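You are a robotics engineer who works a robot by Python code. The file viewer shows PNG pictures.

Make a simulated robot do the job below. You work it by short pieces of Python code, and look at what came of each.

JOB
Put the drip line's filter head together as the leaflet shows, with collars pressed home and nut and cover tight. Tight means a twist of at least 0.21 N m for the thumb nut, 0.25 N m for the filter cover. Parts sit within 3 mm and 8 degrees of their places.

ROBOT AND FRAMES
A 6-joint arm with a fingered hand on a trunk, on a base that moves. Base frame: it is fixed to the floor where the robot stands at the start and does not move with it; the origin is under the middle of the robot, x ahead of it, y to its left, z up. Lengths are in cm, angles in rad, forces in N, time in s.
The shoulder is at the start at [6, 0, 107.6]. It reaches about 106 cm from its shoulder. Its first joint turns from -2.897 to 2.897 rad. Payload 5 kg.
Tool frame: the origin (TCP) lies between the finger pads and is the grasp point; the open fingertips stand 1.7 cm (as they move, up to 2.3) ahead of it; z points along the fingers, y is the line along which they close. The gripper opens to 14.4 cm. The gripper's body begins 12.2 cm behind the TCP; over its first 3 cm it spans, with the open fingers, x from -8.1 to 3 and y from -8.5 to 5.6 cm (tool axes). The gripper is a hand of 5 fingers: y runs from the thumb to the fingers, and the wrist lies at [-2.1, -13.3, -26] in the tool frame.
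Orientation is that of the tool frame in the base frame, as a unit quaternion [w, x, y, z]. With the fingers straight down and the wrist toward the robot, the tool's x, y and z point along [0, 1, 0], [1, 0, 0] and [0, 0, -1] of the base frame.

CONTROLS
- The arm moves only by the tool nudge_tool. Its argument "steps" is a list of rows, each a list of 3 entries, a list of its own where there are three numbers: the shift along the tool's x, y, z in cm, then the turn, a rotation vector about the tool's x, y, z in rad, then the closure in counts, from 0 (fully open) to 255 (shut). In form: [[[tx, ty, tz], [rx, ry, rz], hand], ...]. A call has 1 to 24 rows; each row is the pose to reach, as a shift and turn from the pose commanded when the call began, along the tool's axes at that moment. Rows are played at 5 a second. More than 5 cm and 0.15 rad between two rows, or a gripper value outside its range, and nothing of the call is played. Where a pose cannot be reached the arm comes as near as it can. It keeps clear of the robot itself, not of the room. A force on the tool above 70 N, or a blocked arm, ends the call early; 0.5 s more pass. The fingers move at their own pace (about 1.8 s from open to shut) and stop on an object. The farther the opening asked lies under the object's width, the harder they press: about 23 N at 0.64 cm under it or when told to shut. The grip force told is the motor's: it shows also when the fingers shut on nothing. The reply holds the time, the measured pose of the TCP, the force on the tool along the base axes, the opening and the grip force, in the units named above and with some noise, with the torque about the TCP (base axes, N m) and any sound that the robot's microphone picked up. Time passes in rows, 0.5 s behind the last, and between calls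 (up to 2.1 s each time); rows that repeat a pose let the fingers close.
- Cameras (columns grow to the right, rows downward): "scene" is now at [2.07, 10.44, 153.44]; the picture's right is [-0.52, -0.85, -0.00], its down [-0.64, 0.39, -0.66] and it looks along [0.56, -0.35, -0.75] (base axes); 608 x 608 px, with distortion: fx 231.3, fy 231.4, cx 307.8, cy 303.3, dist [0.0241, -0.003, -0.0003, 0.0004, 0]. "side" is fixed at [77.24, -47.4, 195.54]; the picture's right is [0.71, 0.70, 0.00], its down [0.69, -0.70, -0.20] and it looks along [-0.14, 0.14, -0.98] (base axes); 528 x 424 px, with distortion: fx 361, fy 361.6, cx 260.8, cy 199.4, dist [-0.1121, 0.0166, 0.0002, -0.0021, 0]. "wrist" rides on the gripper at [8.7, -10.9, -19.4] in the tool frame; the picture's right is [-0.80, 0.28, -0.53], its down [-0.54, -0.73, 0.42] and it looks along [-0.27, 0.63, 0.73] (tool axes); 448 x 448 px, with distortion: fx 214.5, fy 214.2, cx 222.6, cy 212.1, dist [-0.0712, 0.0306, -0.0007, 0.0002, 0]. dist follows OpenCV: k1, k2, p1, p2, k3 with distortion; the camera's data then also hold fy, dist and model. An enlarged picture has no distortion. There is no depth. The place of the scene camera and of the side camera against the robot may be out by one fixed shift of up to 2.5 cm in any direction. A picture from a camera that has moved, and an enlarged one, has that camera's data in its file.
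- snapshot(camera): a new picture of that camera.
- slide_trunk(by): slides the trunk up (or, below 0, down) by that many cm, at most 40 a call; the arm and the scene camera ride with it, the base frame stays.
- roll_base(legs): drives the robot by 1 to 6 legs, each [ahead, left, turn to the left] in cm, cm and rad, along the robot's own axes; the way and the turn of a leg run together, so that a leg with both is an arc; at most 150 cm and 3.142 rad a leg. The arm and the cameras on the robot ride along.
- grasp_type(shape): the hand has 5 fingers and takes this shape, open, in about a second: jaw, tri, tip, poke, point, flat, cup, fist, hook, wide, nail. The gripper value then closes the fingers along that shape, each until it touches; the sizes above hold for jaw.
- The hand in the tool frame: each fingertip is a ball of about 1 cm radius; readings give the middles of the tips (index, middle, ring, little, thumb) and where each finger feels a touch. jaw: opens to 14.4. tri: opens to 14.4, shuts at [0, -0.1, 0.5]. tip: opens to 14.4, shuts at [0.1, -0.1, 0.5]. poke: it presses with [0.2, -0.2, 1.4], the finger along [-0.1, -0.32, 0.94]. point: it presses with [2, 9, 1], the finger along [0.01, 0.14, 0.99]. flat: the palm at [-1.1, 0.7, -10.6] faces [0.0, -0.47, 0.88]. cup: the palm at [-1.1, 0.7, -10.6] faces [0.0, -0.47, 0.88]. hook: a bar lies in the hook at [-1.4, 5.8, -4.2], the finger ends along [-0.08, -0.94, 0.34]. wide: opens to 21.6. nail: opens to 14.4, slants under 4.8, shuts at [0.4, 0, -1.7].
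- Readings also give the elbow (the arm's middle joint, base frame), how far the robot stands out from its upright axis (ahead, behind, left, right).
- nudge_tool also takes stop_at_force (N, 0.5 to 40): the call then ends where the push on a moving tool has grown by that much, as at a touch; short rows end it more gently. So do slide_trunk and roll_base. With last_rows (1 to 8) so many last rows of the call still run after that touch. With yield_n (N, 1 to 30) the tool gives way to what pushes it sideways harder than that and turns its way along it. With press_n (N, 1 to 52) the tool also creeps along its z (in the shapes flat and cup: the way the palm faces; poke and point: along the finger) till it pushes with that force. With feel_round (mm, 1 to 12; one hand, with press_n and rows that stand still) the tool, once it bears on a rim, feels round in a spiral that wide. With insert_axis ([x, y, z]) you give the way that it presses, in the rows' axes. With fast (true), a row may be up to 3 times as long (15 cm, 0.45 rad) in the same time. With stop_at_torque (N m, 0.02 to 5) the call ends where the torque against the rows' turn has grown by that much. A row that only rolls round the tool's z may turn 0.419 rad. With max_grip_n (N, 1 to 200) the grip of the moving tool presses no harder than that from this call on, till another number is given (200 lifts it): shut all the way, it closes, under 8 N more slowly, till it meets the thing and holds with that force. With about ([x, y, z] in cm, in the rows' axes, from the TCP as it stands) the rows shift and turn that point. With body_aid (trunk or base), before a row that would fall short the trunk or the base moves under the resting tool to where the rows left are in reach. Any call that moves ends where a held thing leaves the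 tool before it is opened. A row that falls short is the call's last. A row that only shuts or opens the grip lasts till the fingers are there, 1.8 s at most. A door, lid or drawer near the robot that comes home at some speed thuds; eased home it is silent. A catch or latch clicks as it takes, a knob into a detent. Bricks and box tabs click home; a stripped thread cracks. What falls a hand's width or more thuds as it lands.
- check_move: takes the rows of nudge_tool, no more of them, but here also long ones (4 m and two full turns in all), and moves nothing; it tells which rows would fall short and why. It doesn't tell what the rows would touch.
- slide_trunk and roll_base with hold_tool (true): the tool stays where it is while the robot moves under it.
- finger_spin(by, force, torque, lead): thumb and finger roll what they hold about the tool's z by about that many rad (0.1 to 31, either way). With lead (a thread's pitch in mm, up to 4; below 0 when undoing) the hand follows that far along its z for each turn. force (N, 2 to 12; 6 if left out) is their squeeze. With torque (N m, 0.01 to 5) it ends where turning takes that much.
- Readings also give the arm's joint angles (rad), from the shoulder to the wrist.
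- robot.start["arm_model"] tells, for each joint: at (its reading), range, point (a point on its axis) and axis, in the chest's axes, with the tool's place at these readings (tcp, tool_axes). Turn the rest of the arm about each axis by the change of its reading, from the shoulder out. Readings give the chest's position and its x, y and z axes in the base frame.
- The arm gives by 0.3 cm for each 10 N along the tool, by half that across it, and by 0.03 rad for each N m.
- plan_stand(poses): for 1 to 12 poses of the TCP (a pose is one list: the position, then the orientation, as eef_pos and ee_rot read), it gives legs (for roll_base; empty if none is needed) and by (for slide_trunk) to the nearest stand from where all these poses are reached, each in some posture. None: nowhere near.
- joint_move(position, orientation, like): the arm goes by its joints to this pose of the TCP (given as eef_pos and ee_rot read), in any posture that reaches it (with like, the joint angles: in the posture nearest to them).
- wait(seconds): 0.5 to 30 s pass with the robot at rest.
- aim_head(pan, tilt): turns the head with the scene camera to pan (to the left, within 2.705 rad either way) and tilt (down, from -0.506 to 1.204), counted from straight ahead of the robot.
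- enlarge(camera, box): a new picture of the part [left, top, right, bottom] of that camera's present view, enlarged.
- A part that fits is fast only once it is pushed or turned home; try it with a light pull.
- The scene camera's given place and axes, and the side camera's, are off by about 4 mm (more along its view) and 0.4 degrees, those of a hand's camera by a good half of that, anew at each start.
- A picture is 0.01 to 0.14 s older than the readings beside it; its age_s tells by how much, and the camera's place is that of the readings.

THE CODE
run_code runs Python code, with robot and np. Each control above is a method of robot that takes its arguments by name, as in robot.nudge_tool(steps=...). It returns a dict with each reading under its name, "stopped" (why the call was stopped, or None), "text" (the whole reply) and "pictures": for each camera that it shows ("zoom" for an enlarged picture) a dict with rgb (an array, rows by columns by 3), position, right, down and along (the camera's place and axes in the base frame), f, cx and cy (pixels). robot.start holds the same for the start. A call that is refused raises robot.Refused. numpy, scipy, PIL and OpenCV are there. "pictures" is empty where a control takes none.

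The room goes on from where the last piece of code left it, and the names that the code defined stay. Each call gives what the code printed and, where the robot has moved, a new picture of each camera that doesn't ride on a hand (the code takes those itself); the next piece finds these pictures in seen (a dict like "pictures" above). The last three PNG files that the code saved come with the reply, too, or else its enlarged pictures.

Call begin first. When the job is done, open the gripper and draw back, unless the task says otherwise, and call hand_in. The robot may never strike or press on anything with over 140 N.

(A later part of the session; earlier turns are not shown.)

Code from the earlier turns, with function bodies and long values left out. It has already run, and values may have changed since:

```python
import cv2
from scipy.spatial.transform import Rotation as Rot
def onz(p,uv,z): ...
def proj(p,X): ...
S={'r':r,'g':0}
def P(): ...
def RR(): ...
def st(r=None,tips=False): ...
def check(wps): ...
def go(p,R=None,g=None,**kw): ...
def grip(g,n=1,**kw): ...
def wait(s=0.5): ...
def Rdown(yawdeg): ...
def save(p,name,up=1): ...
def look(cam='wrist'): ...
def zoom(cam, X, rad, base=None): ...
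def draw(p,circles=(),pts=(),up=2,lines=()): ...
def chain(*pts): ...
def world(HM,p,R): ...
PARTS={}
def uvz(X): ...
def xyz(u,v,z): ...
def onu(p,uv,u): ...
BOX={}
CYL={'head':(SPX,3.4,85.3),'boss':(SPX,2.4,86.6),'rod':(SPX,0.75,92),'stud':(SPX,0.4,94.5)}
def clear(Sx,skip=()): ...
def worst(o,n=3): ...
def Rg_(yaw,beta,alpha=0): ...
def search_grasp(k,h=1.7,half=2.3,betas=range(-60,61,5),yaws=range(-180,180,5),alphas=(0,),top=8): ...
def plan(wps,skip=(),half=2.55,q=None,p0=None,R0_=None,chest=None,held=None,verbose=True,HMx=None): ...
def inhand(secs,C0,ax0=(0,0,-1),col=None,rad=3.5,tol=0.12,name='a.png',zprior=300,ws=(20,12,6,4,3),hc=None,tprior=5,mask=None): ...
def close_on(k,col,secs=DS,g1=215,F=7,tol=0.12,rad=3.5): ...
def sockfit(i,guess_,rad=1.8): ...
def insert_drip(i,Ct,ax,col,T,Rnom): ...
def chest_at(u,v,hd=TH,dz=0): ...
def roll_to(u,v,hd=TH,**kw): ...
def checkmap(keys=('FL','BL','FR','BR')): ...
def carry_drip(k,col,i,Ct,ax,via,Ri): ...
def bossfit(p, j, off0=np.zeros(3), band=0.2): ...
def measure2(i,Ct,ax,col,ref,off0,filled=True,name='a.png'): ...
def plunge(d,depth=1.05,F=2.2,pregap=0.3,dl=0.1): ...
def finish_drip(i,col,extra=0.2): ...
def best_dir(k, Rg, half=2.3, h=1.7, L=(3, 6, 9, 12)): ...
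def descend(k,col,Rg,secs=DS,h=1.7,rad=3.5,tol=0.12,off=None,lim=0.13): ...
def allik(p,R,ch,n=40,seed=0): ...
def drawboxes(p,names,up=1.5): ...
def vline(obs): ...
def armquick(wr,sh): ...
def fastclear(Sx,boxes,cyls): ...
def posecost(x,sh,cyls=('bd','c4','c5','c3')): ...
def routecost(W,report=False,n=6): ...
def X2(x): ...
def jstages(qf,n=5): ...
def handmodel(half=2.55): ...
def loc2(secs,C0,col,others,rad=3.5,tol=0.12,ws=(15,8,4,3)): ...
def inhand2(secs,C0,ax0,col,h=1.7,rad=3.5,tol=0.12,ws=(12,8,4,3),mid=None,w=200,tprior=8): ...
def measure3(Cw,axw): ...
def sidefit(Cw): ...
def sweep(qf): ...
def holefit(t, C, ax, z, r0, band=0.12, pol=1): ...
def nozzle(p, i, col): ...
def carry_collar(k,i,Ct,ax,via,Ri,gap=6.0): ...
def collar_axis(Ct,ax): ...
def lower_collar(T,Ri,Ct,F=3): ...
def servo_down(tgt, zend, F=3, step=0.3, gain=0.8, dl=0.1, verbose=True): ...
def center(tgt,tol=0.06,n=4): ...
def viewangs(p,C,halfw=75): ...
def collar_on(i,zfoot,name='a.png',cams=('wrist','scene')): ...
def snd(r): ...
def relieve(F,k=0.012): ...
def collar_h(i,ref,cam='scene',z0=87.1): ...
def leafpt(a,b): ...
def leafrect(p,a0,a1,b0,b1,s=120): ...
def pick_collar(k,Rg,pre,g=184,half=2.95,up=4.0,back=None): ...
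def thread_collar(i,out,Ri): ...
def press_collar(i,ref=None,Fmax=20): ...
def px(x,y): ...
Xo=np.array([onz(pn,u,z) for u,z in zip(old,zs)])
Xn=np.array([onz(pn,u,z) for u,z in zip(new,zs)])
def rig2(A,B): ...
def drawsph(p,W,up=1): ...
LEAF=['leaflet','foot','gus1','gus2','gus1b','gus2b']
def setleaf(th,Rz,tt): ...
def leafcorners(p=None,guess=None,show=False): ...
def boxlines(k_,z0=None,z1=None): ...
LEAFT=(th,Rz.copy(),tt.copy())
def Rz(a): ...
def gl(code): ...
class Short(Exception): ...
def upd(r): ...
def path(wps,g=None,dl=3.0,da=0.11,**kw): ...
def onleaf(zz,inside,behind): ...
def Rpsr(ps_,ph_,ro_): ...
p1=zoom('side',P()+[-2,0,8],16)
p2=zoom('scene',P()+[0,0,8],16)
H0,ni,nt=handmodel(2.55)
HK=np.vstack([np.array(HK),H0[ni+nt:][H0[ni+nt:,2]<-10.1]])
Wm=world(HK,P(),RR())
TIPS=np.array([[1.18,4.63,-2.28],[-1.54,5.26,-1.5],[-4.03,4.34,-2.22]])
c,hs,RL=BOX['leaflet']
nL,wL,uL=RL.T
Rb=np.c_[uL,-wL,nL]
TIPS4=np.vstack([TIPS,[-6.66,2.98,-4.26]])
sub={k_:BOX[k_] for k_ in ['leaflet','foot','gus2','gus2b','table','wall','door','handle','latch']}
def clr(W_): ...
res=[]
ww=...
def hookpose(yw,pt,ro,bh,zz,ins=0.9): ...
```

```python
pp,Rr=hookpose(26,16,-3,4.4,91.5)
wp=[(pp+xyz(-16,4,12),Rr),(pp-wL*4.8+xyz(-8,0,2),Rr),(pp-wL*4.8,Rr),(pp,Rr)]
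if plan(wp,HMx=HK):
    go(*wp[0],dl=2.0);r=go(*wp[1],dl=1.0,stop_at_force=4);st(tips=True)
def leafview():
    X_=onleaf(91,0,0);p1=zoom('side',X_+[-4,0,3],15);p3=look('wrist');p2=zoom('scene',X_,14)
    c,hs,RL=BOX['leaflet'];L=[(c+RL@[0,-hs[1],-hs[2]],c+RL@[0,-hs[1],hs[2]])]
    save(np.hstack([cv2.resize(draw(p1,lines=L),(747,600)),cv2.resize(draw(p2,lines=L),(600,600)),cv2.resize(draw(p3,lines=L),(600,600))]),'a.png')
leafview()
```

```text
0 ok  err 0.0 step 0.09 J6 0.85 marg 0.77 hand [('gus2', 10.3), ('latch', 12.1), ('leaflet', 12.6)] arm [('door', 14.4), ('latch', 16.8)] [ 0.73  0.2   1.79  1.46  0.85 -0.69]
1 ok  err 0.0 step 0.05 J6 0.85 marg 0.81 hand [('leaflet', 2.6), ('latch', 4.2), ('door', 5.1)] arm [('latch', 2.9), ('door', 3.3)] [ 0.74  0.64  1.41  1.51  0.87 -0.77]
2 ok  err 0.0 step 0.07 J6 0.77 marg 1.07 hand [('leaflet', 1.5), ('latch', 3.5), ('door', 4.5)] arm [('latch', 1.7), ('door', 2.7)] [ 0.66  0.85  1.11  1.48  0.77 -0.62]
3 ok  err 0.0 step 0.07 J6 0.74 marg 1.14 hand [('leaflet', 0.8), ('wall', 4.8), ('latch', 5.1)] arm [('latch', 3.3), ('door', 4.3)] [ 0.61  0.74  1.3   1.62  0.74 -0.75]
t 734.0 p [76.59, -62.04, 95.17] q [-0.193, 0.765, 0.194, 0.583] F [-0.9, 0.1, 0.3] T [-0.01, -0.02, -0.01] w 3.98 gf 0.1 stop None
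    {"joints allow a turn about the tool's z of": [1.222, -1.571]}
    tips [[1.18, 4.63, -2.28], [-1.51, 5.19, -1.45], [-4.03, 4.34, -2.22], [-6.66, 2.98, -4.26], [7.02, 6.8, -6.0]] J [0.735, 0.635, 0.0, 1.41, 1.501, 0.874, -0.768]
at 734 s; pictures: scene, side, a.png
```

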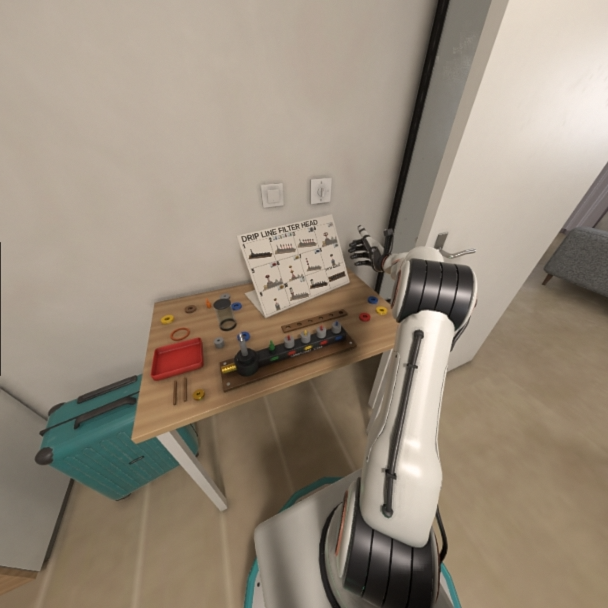

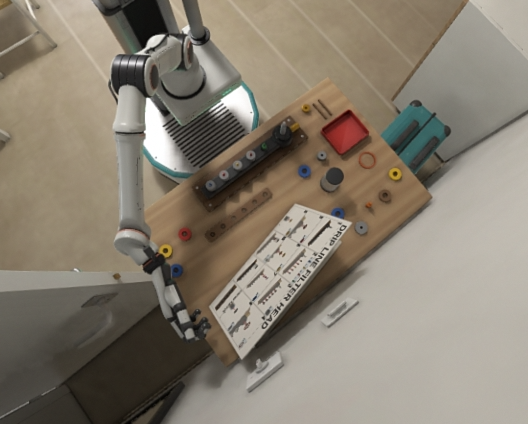

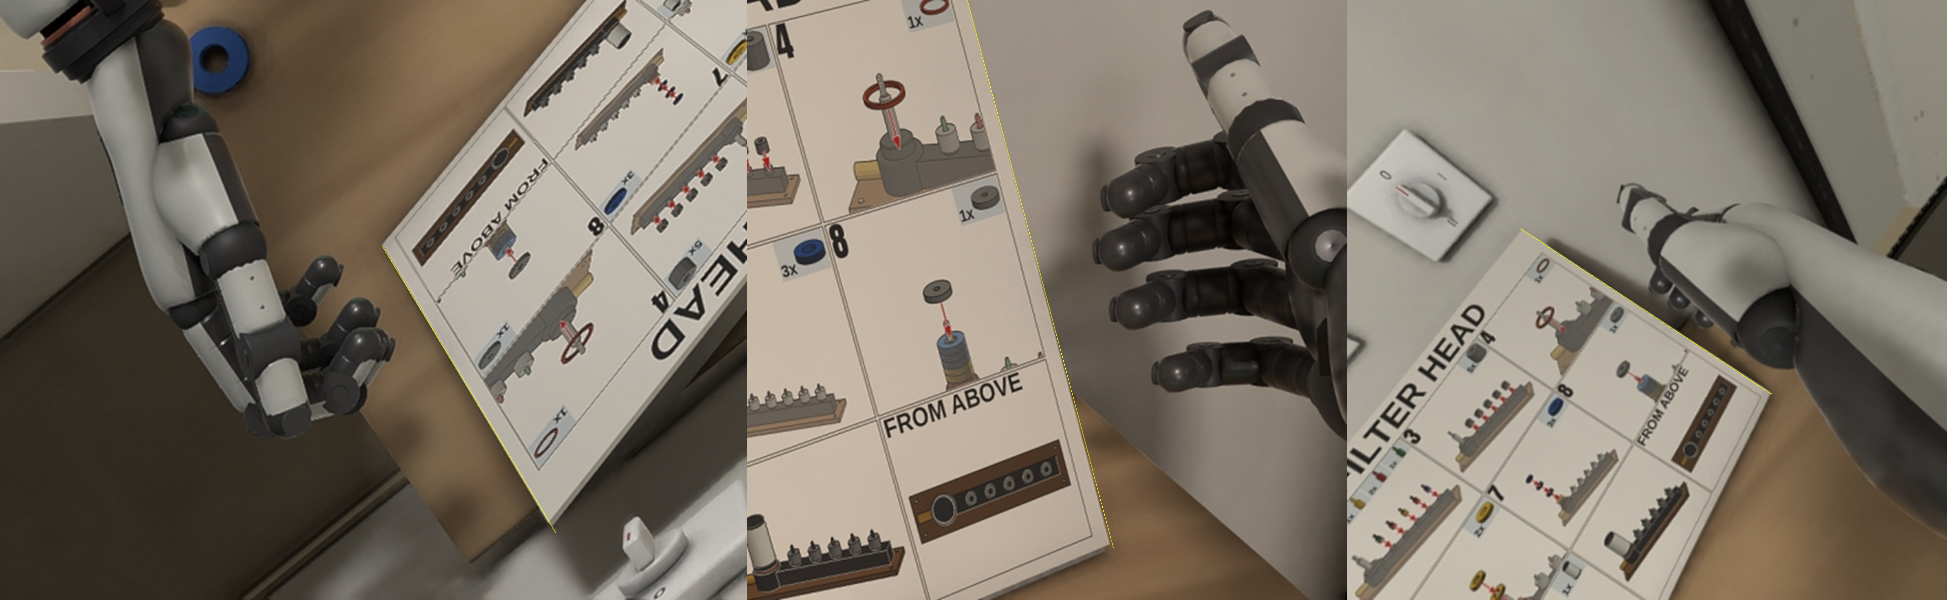

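```python
r=go(*wp[2],dl=0.5,stop_at_force=3);st()
if not r['stopped']: r=go(*wp[3],dl=0.3,stop_at_force=2.5);wait(.5);st()
print(np.array([uvz(x) for x in leafcorners(None,Xn)])[:,:2].ravel());leafview()
```

```text
t 737.9 p [84.37, -62.95, 92.96] q [-0.192, 0.766, 0.192, 0.583] F [-0.6, 0.1, 0.1] T [0.02, 0.06, 0.01] w 3.98 gf 0.2 stop None
    {"joints allow a turn about the tool's z of": [0.873, -1.047]}
t 742.0 p [84.42, -58.54, 92.86] q [-0.189, 0.765, 0.192, 0.585] F [0.08, -0.45, 0.17] T [0.0, 0.02, -0.01] w 3.98 gf 0.1 stop None
[ 72.683 -14.332  87.47  -11.262  96.282 -52.279  81.511 -55.239]
at 742 s; pictures: scene, side, a.png
```

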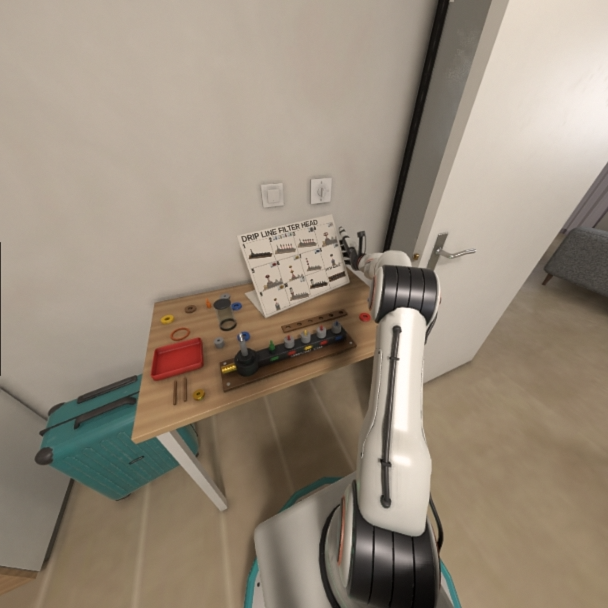

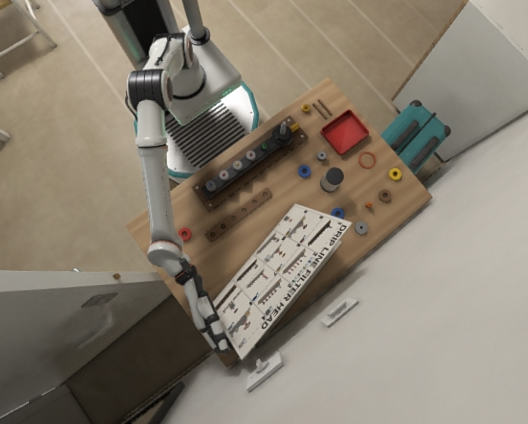

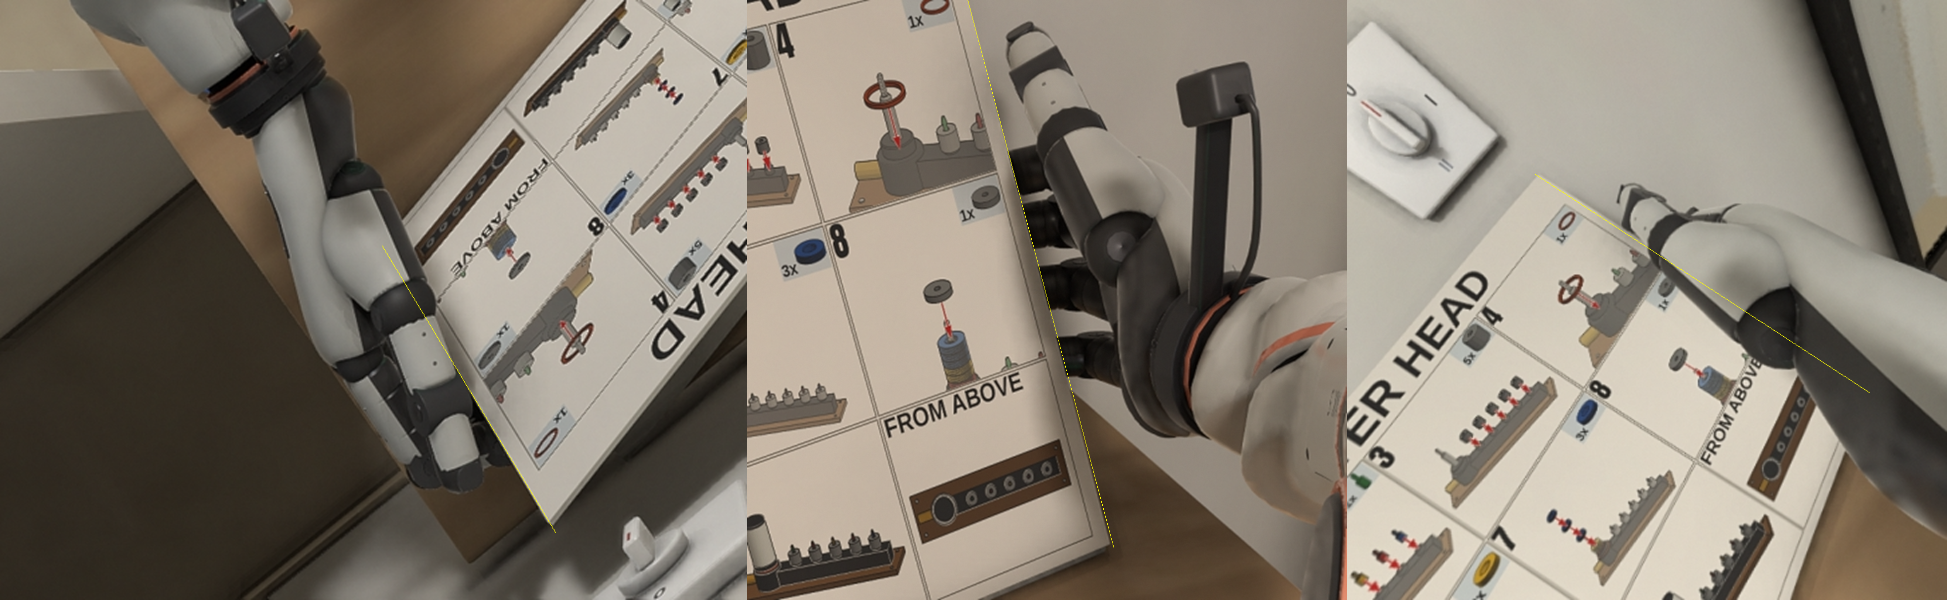

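```python
th0,R2,t2=LEAFT;cen=np.r_[np.linalg.solve(np.eye(2)-R2,t2),0];print('pivot',uvz(cen))
def track(guess):
    p=look('side');g=cv2.cvtColor(p['rgb'],cv2.COLOR_RGB2GRAY).astype(np.float32);out=[]
    for X in guess:
        u=proj(p,X).astype(np.float32).reshape(1,1,2)
        for w_ in (7,4): u=cv2.cornerSubPix(g,u.copy(),(w_,w_),(-1,-1),(3,30,0.01))
        out.append(onz(p,u.ravel(),X[2]))
    return np.array(out)
Xc=Xn[:3].copy();p_in=pp+wL*0.25;ang=0
def arc(a,p0_=p_in): return Rz(-a)@(p0_-cen)+cen,Rz(-a)@Rr
def pullto(adeg):
    global Xc
    r=go(*arc(np.radians(adeg)),dl=0.2,stop_at_force=8);wait(.5)
    Xc=track(Xc);t_,R_2,tt_=rig2(Xo[:3],Xc)
    print('hand %.1f'%adeg,'F',S['r']['mean force'],'touch',[i for i,t in enumerate(S['r'].get('touch',[])) if t],'leaf turn %.1f'%np.degrees(t_),'corner off',np.array([uvz(a-b)[:2] for a,b in zip(Xc,Xo)]).round(1).tolist(),r['stopped'])
    return r
for a_ in (1.5,2.7,3.9,5.1):
    if pullto(a_)['stopped']: break
leafview()
```

```text
pivot [85.444 -7.417  0.   ]
hand 1.5 F [0.04, 0.15, -0.04] touch [] leaf turn 10.0 corner off [[1.0, -2.3], [0.6, 0.2], [7.9, 1.1]] None
hand 2.7 F [0.1, 0.03, -0.07] touch [] leaf turn 9.3 corner off [[1.0, -2.1], [0.6, 0.2], [7.5, 0.9]] None
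hand 3.9 F [-0.04, -0.12, 0.44] touch [] leaf turn 8.3 corner off [[0.9, -1.9], [0.6, 0.1], [6.8, 0.7]] None
hand 5.1 F [0.55, -0.07, 0.09] touch [] leaf turn 6.9 corner off [[0.9, -1.6], [0.7, 0.1], [5.8, 0.6]] None
at 750 s; pictures: scene, side, a.png
```

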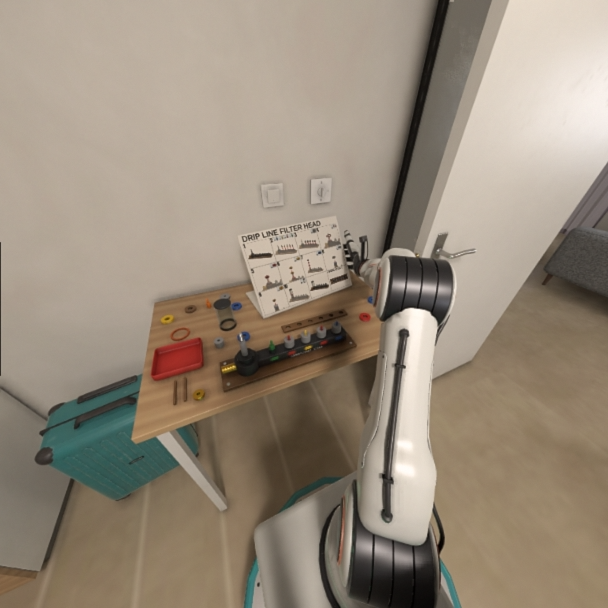

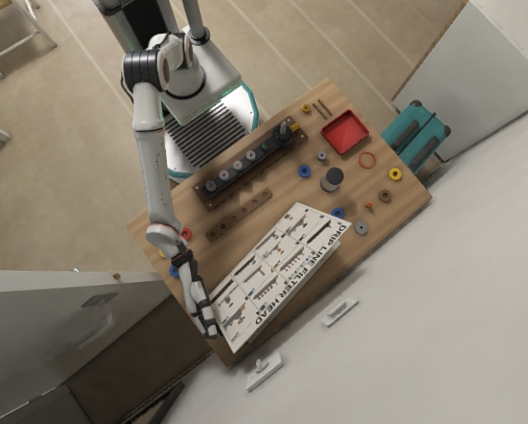

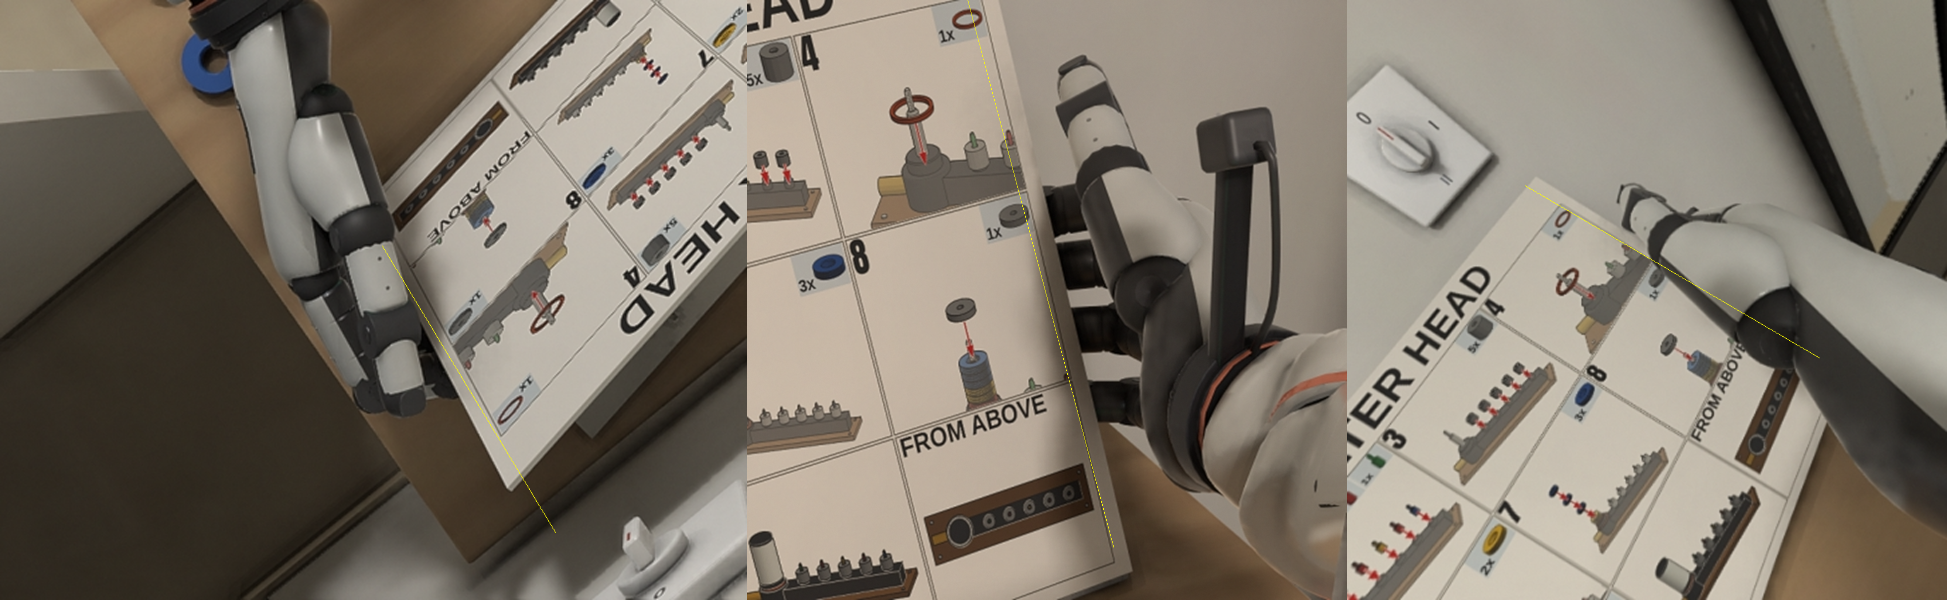

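```python
print(plan([arc(np.radians(13))],HMx=HK,skip=tuple(LEAF)))
a_=5.1
while a_<14:
    rem=uvz(Xc[2]-Xo[2])[0]
    if rem<0.25: break
    a_+=min(1.3,rem/0.8)
    if pullto(a_)['stopped']: break
t_,R_2,tt_=rig2(Xo[:3],Xc);setleaf(t_,R_2,tt_);leafview()
```

```text
0 ok  err 0.0 step 0.11 J6 0.64 marg 0.71 hand [('table', 6.1), ('b3', 7.7), ('rd', 9.5)] arm [('d4n', 9.7), ('k4', 9.8)] [ 0.61  0.43  1.79  2.15  0.64 -1.18]
True
hand 6.4 F [0.01, -0.47, -0.31] touch [3] leaf turn 5.2 corner off [[0.9, -1.1], [0.8, 0.1], [4.6, 0.4]] None
hand 7.7 F [0.34, -0.39, 0.13] touch [3] leaf turn 3.8 corner off [[0.9, -0.9], [0.8, -0.1], [3.6, 0.1]] None
hand 9.0 F [0.56, -0.18, -0.37] touch [3] leaf turn 2.2 corner off [[0.9, -0.6], [0.8, -0.1], [2.5, -0.1]] None
hand 10.3 F [0.02, 0.15, 0.32] touch [] leaf turn 0.8 corner off [[0.9, -0.3], [0.8, -0.3], [1.5, -0.3]] None
hand 11.6 F [0.62, -0.37, -0.2] touch [3] leaf turn -0.6 corner off [[0.9, -0.0], [0.8, -0.3], [0.5, -0.4]] None
hand 12.2 F [0.33, 0.11, -0.85] touch [3] leaf turn -1.3 corner off [[0.9, 0.1], [0.8, -0.4], [-0.0, -0.5]] None
at 761 s; pictures: scene, side, a.png
```

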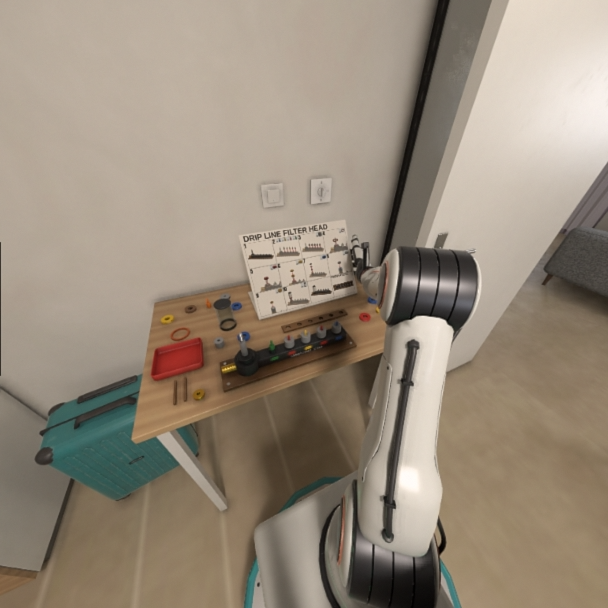

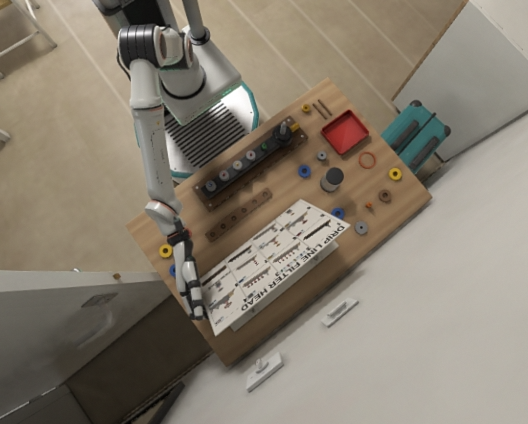

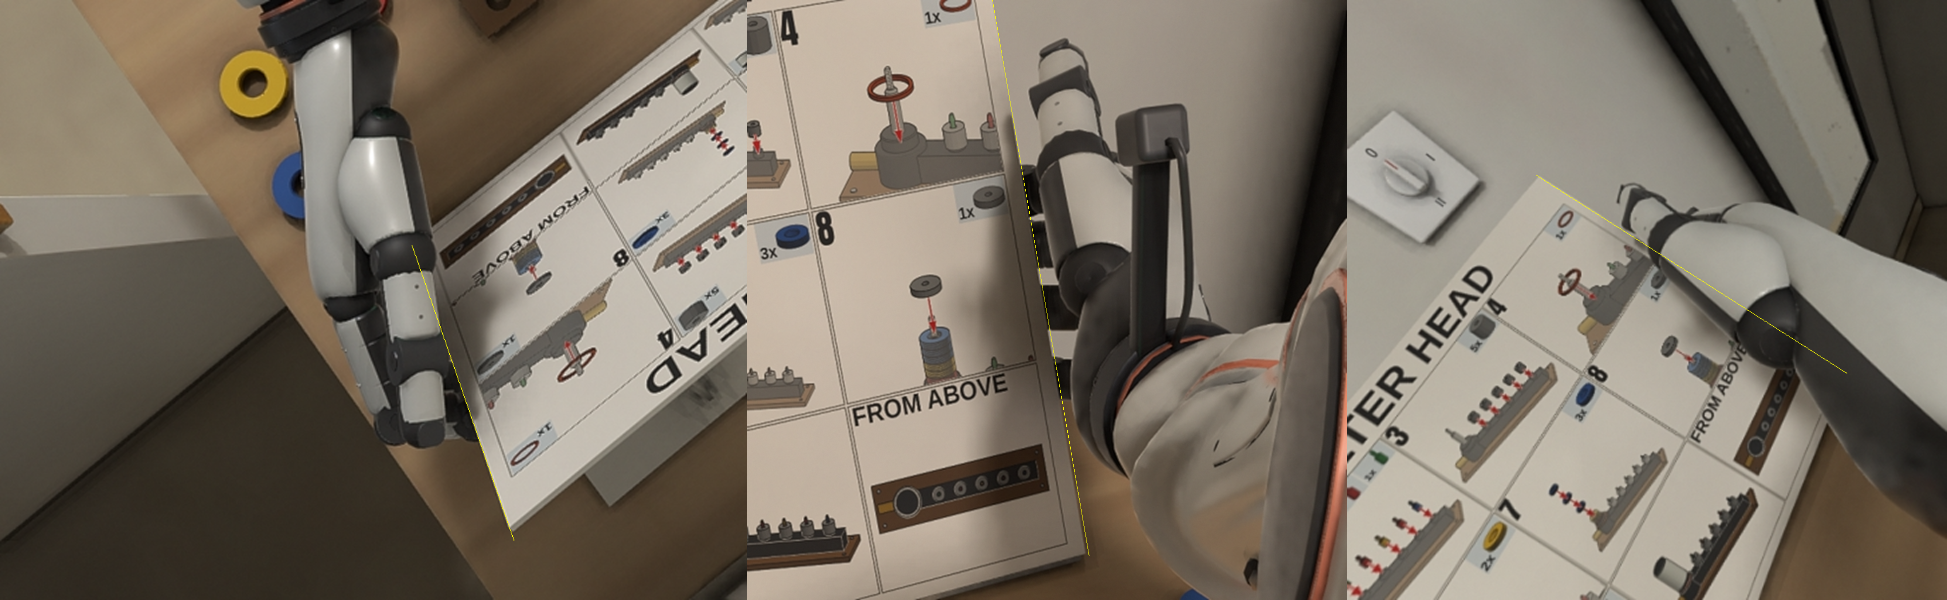

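```python
c,hs,RL=BOX['leaflet'];nL,wL,uL=RL.T;p_=P();R_h=RR();nh=np.r_[nL[:2],0]/np.linalg.norm(nL[:2])
wp=[(p_+nh*1.3-wL*0.3,R_h),(p_+nh*1.3-wL*5.0,R_h),(p_-nh*7-wL*5.0+[0,0,3],R_h),(p_-nh*12+[0,0,14],R_h)]
plan(wp,HMx=HK)
r=path(wp[:2],dl=0.4,stop_at_force=3);st()
Xc=track(Xc);print(np.array([uvz(a-b)[:2] for a,b in zip(Xc,Xo)]).round(1).tolist());leafview()
```

```text
0 ok  err 0.0 step 0.05 J6 0.62 marg 0.75 hand [('leaflet', 0.6), ('gus2b', 5.7), ('foot', 5.7)] arm [('d4n', 10.4), ('k4', 10.5)] [ 0.6   0.48  1.72  2.12  0.62 -1.14]
1 ok  err 0.0 step 0.05 J6 0.63 marg 0.80 hand [('leaflet', 0.6), ('foot', 5.8), ('table', 6.2)] arm [('latch', 8.4), ('door', 9.0)] [ 0.67  0.55  1.6   1.97  0.64 -1.02]
2 ok  err 0.0 step 0.05 J6 0.66 marg 0.75 hand [('leaflet', 1.9), ('latch', 5.2), ('door', 5.5)] arm [('latch', 9.0), ('door', 9.5)] [ 0.77  0.36  1.82  1.85  0.74 -1.  ]
3 ok  err 0.0 step 0.06 J6 0.66 marg 0.64 hand [('leaflet', 5.2), ('latch', 5.3), ('door', 5.9)] arm [('door', 13.8), ('latch', 13.9)] [ 0.77  0.05  1.92  1.59  0.66 -0.64]
t 764.7 p [76.46, -62.58, 92.99] q [-0.127, 0.782, 0.109, 0.6] F [0.6, -0.3, -0.5] T [-0.04, 0.02, 0.01] w 4.02 gf 0.1 stop None
    {"joints allow a turn about the tool's z of": [0.0, -1.92]}
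[[0.9, 0.1], [0.8, -0.4], [-0.1, -0.5]]
at 765 s; pictures: scene, side, a.png
```

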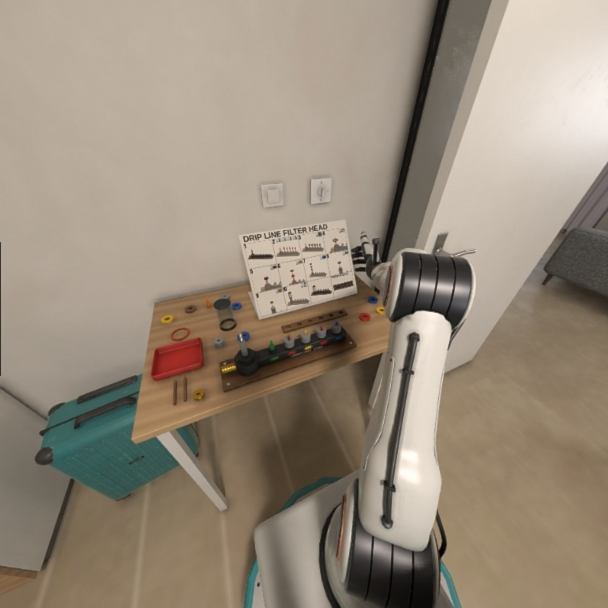

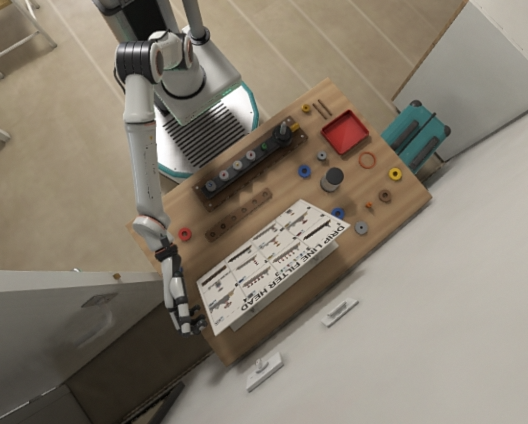

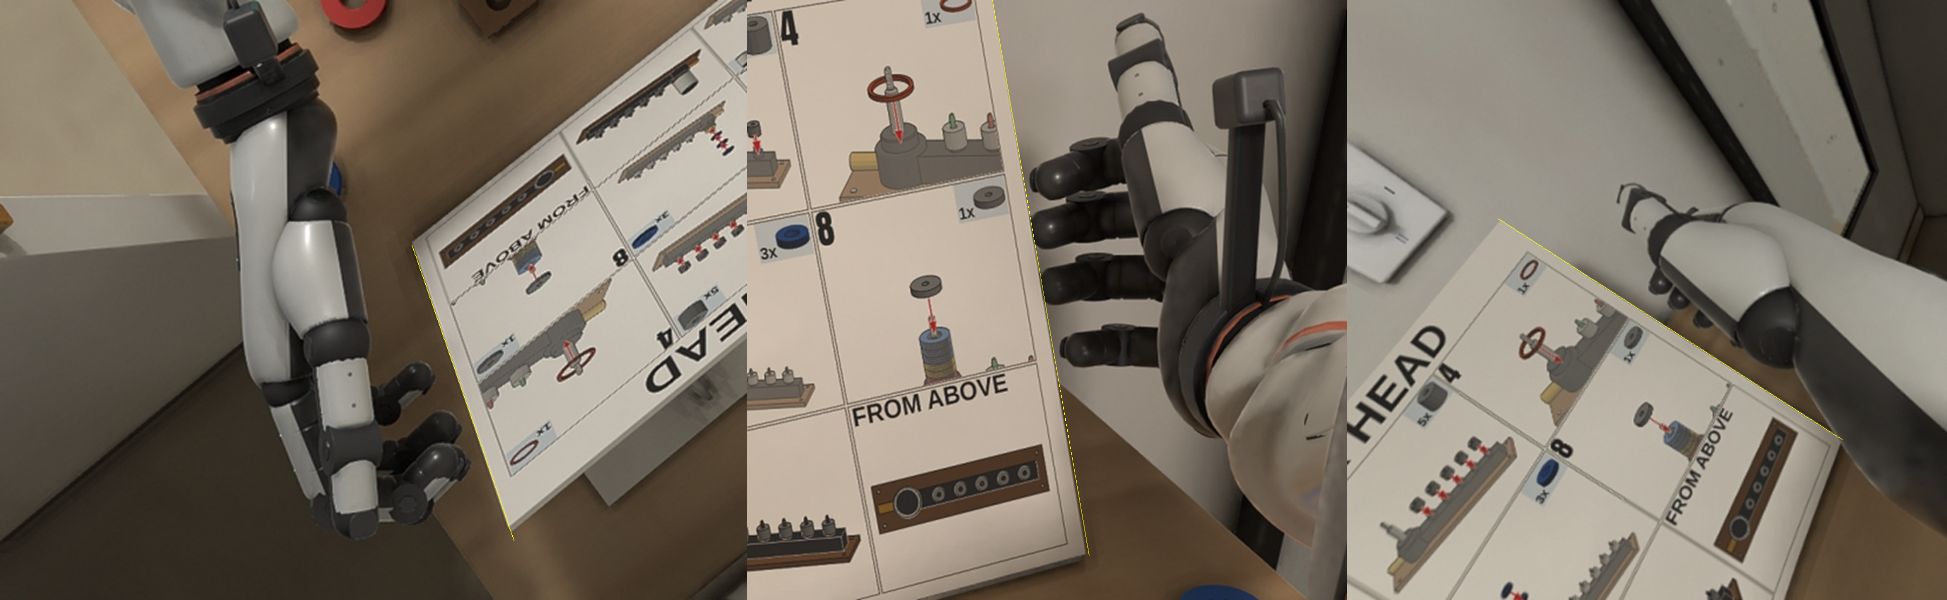

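```python
r=path(wp[2:],dl=1.2)
w2=[(xyz(62,-34,105),Rdown(-5))]
if plan(w2,HMx=HK): path(w2,dl=2)
r=upd(robot.grasp_type(shape='tip'));grip(184,3,max_grip_n=10);st(tips=True)
Xc=track(Xc);print(np.array([uvz(a-b)[:2] for a,b in zip(Xc,Xo)]).round(1).tolist())
p1=zoom('side',xyz(72,2,80),22);p2=zoom('scene',xyz(72,2,80),20)
cs=[(np.r_[v[0][:2],v[2]],v[1]) for k_,v in CYL.items() if k_ in PARTS]
save(np.hstack([cv2.resize(draw(p1,cs),(1080,867)),cv2.resize(draw(p2,cs),(867,867))]),'a.png')
```

```text
0 ok  err 0.0 step 0.10 J6 0.69 marg 0.66 hand [('latch', 8.5), ('door', 9.3), ('gus2', 11.7)] arm [('door', 18.7), ('handle', 20.9)] [ 0.49 -0.    1.52  0.01  1.26 -0.97]
t 776.8 p [57.25, -41.62, 104.91] q [0.001, 0.738, 0.674, 0.0] F [-0.07, 0.1, 0.04] T [0.0, 0.04, 0.01] w 3.96 gf 0.1 stop None
    {"joints allow a turn about the tool's z of": [2.269, -1.396]}
    tips [[0.04, 3.03, 0.64], [-1.32, -0.59, -6.68], [-3.47, -0.95, -7.77], [-5.19, -1.18, -8.79], [-0.07, -3.15, 0.42]] J [0.483, -0.005, 0.0, 1.525, 0.002, 1.253, -0.951]
[[0.9, 0.1], [0.8, -0.4], [-0.1, -0.4]]
at 777 s; pictures: scene, side, a.png
```

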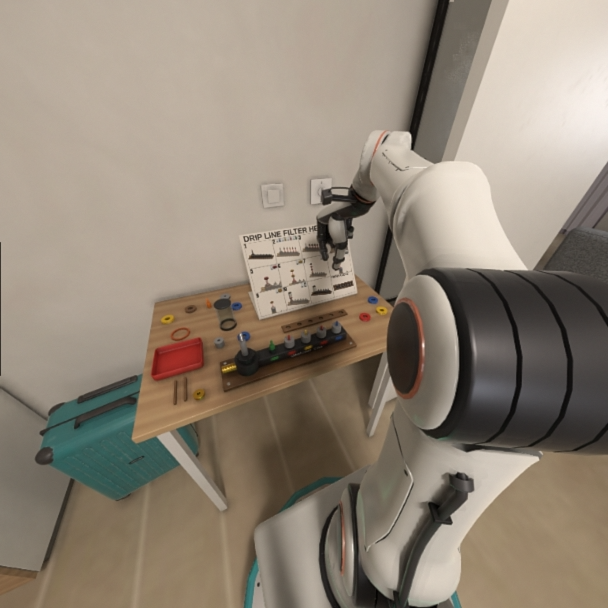

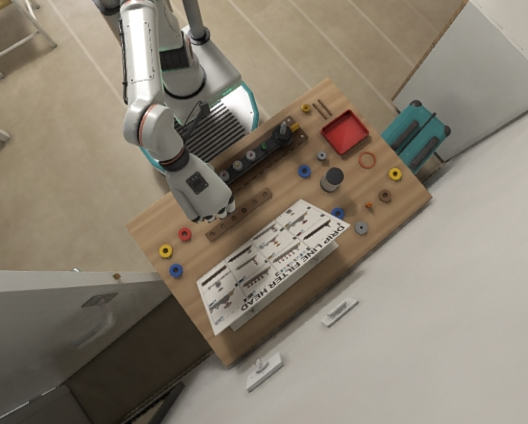

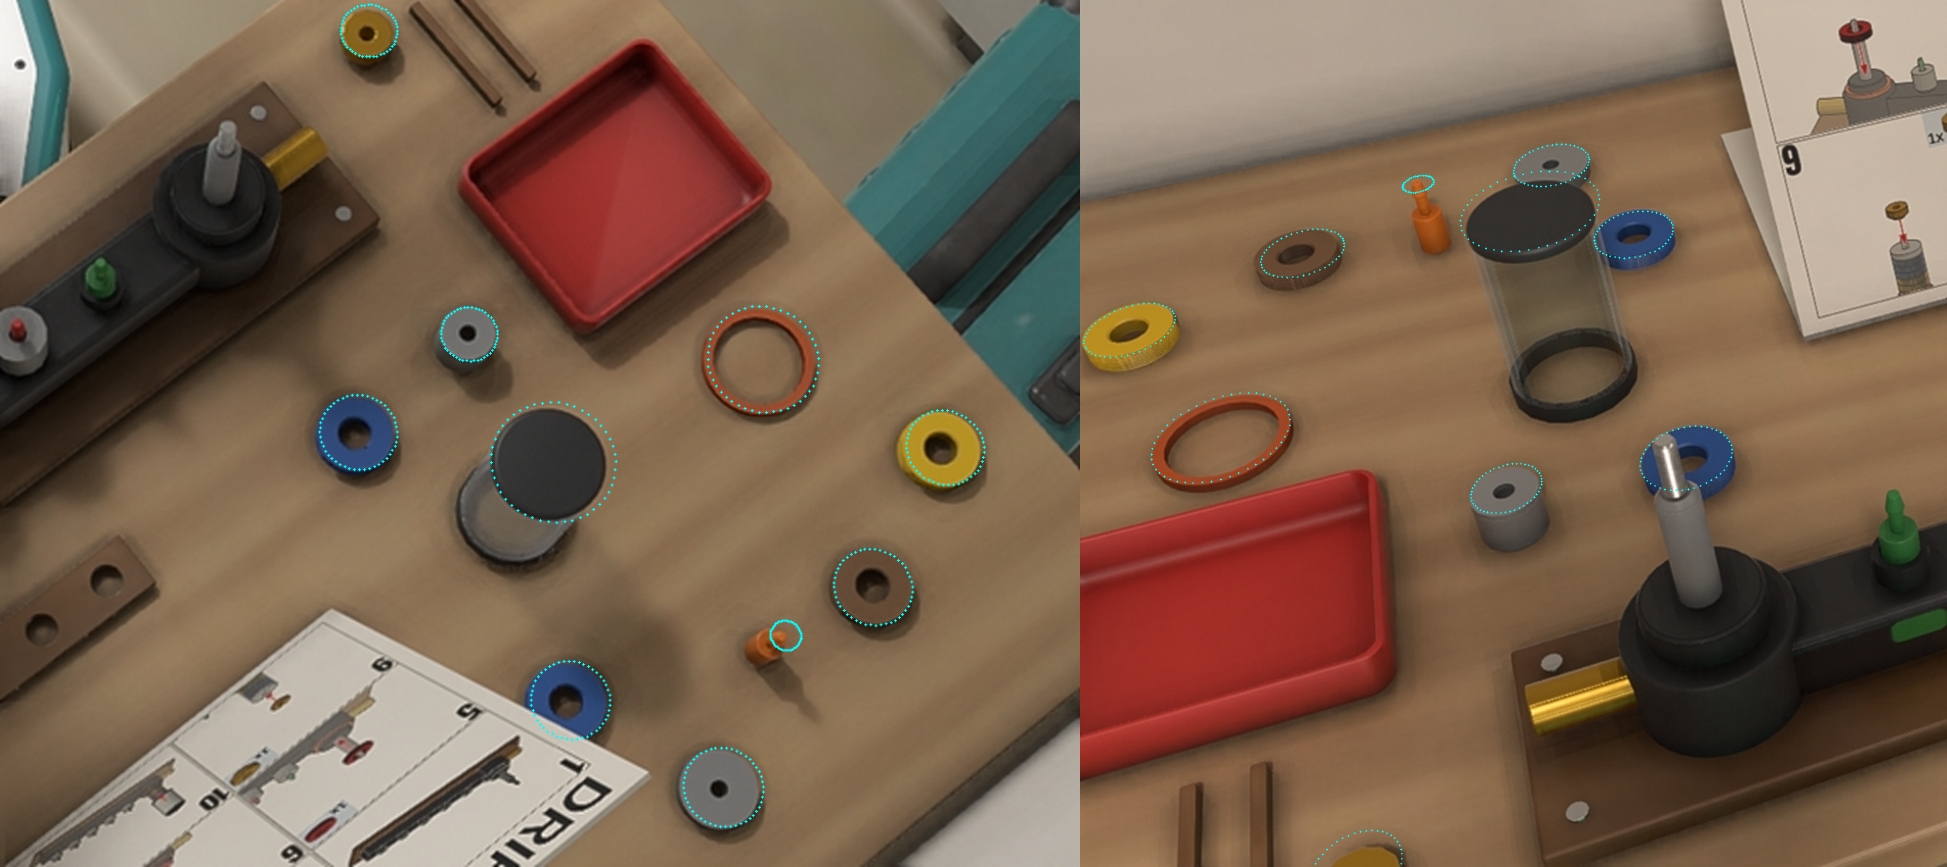

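```python
print(uvz(BOX['tray'][0]),BOX['tray'][1],BOX['tray'][2],CYL['cover'])
res=search_grasp('c1',h=1.45,half=2.9,betas=[0],yaws=range(-180,181,10))
for c_,y,b,a,w in res: print(y,round(c_,1),w)
c,hs,R_t=BOX['tray'];cs_=[c+R_t@(hs*[sx,sy,1]) for sx,sy in [(-1,-1),(-1,1),(1,1),(1,-1)]];L=[(cs_[i],cs_[(i+1)%4]) for i in range(4)]
save(np.hstack([cv2.resize(draw(p1,lines=L),(1080,867)),cv2.resize(draw(p2,lines=L),(867,867))]),'a.png')
```

```text
[64.15 14.8  81.4 ] [5.65 7.5  1.4 ] [[ 0.991  0.13   0.   ]
 [-0.13   0.991  0.   ]
 [ 0.     0.     1.   ]] (array([ 73.79, -11.03,  80.02]), 2.95, 90.22)
-180 0.2 [('cover', 0.2), ('table', 2.8), ('tray', 3.1)]
-170 0.7 [('cover', 0.7), ('tray', 2.6), ('table', 2.8)]
-160 1.3 [('cover', 1.3), ('tray', 1.9), ('table', 2.8)]
-150 1.3 [('tray', 1.3), ('cover', 2.0), ('table', 2.8)]
-140 0.8 [('tray', 0.8), ('cover', 2.7), ('b1', 2.7)]
-130 0.4 [('tray', 0.4), ('b1', 2.3), ('table', 2.8)]
-120 0.0 [('tray', 0.0), ('b1', 1.9), ('table', 2.8)]
-110 -0.2 [('tray', -0.2), ('b1', 1.6), ('table', 2.8)]
-100 -0.3 [('tray', -0.3), ('b1', 1.4), ('table', 2.8)]
-90 -0.3 [('tray', -0.3), ('b1', 1.4), ('table', 2.8)]
-80 -0.2 [('tray', -0.2), ('b1', 1.5), ('cover', 2.2)]
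-70 0.0 [('tray', 0.0), ('cover', 1.5), ('b1', 1.8)]
-60 0.4 [('tray', 0.4), ('cover', 0.9), ('b1', 2.2)]
-50 0.6 [('cover', 0.6), ('tray', 0.8), ('b1', 2.6)]
-40 0.4 [('cover', 0.4), ('tray', 1.3), ('table', 2.8)]
-30 0.5 [('cover', 0.5), ('tray', 1.9), ('table', 2.8)]
-20 0.2 [('cover', 0.2), ('tray', 2.6), ('table', 2.8)]
-10 0.1 [('cover', 0.1), ('table', 2.8), ('plateB', 3.1)]
0 -0.4 [('cover', -0.4), ('table', 2.8), ('plateB', 3.1)]
10 -0.7 [('cover', -0.7), ('tray', 2.5), ('table', 2.8)]
20 -1.7 [('cover', -1.7), ('tray', 1.9), ('table', 2.8)]
30 -2.2 [('cover', -2.2), ('tray', 1.4), ('table', 2.8)]
40 -2.0 [('cover', -2.0), ('tray', 0.9), ('b1', 2.6)]
50 -1.2 [('cover', -1.2), ('tray', 0.6), ('b1', 2.2)]
60 -0.7 [('cover', -0.7), ('tray', 0.3), ('b1', 1.8)]
70 -0.3 [('cover', -0.3), ('tray', 0.2), ('b1', 1.5)]
80 0.1 [('cover', 0.1), ('tray', 0.1), ('b1', 1.3)]
90 0.2 [('tray', 0.2), ('cover', 0.6), ('b1', 1.3)]
100 0.3 [('tray', 0.3), ('cover', 1.3), ('b1', 1.4)]
110 0.6 [('tray', 0.6), ('b1', 1.7), ('cover', 2.0)]
120 1.0 [('tray', 1.0), ('cover', 1.3), ('b1', 2.1)]
130 0.7 [('cover', 0.7), ('tray', 1.4), ('b1', 2.6)]
140 0.1 [('cover', 0.1), ('tray', 1.9), ('table', 2.8)]
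150 -0.2 [('cover', -0.2), ('tray', 2.5), ('table', 2.8)]
160 -0.3 [('cover', -0.3), ('table', 2.8), ('tray', 2.9)]
170 -0.1 [('cover', -0.1), ('table', 2.8), ('tray', 2.9)]
180 0.2 [('cover', 0.2), ('table', 2.8), ('tray', 3.1)]
at 777 s; pictures: a.png
```

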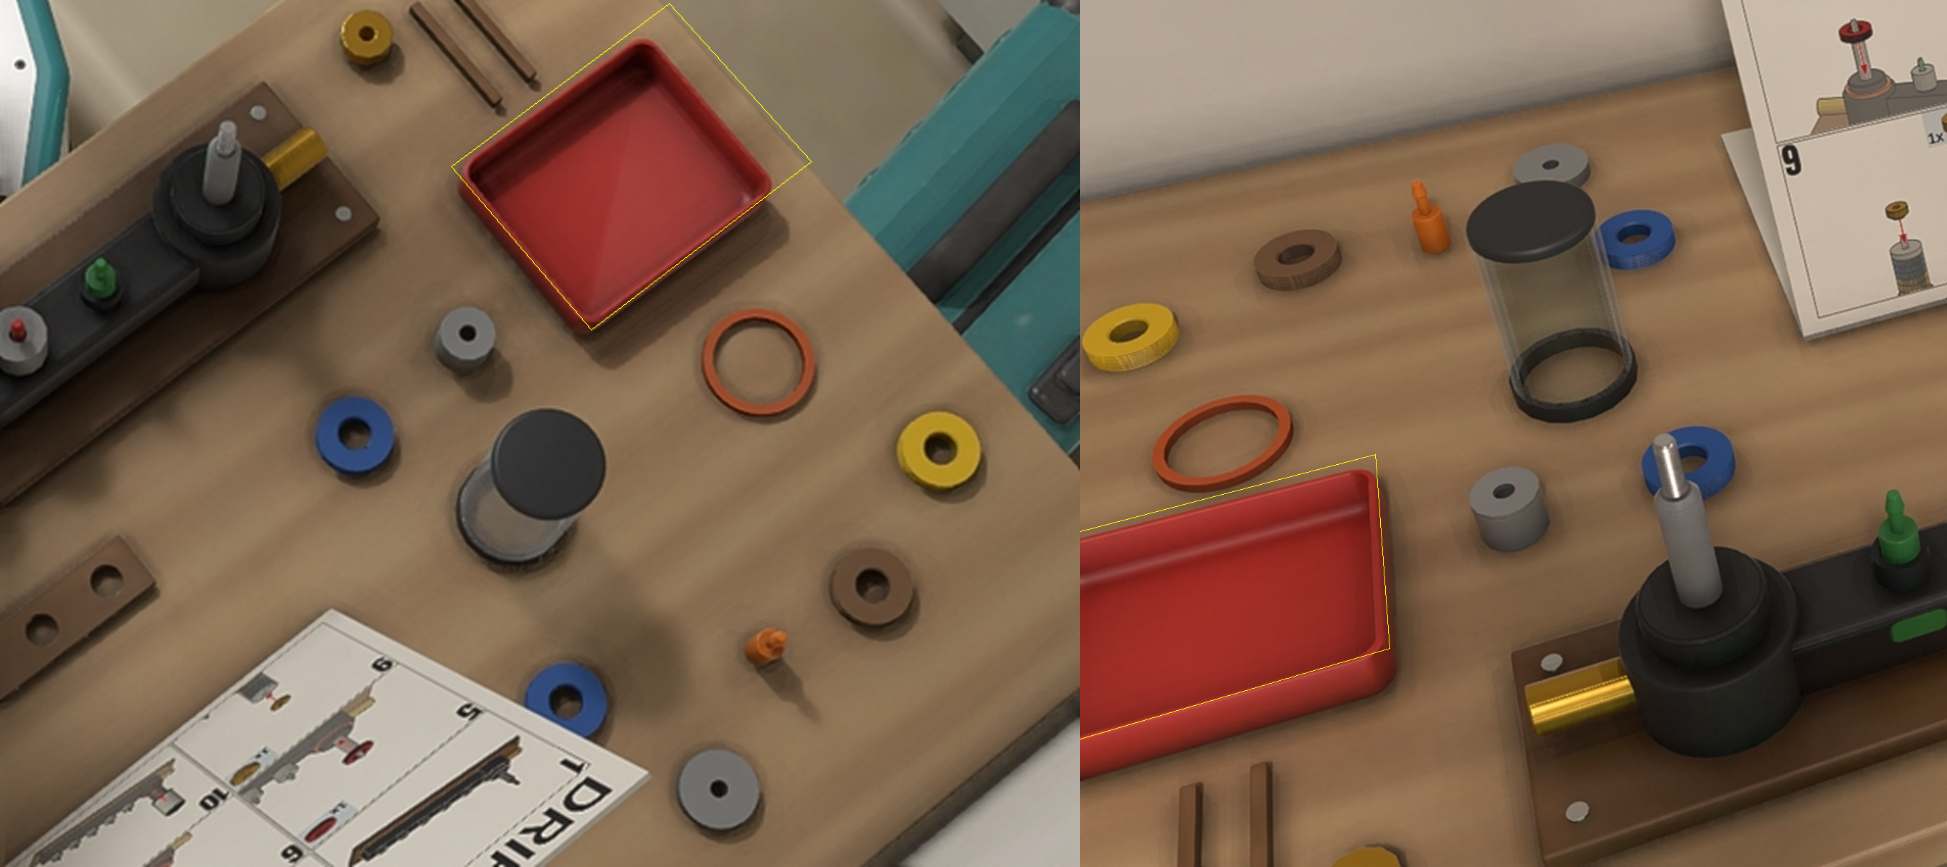

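```python
Cc=PARTS['cover'];pa=zoom('side',Cc+[0,0,5],7);pb=zoom('scene',Cc+[0,0,5],8)
cs=[(Cc,2.78),(Cc+[0,0,0.8],2.78),(Cc+[0,0,9.7],2.65)]
save(np.hstack([cv2.resize(draw(pa,cs),(1080,867)),cv2.resize(draw(pb,cs),(867,867))]),'a.png')
```

```text
at 777 s; pictures: a.png
```

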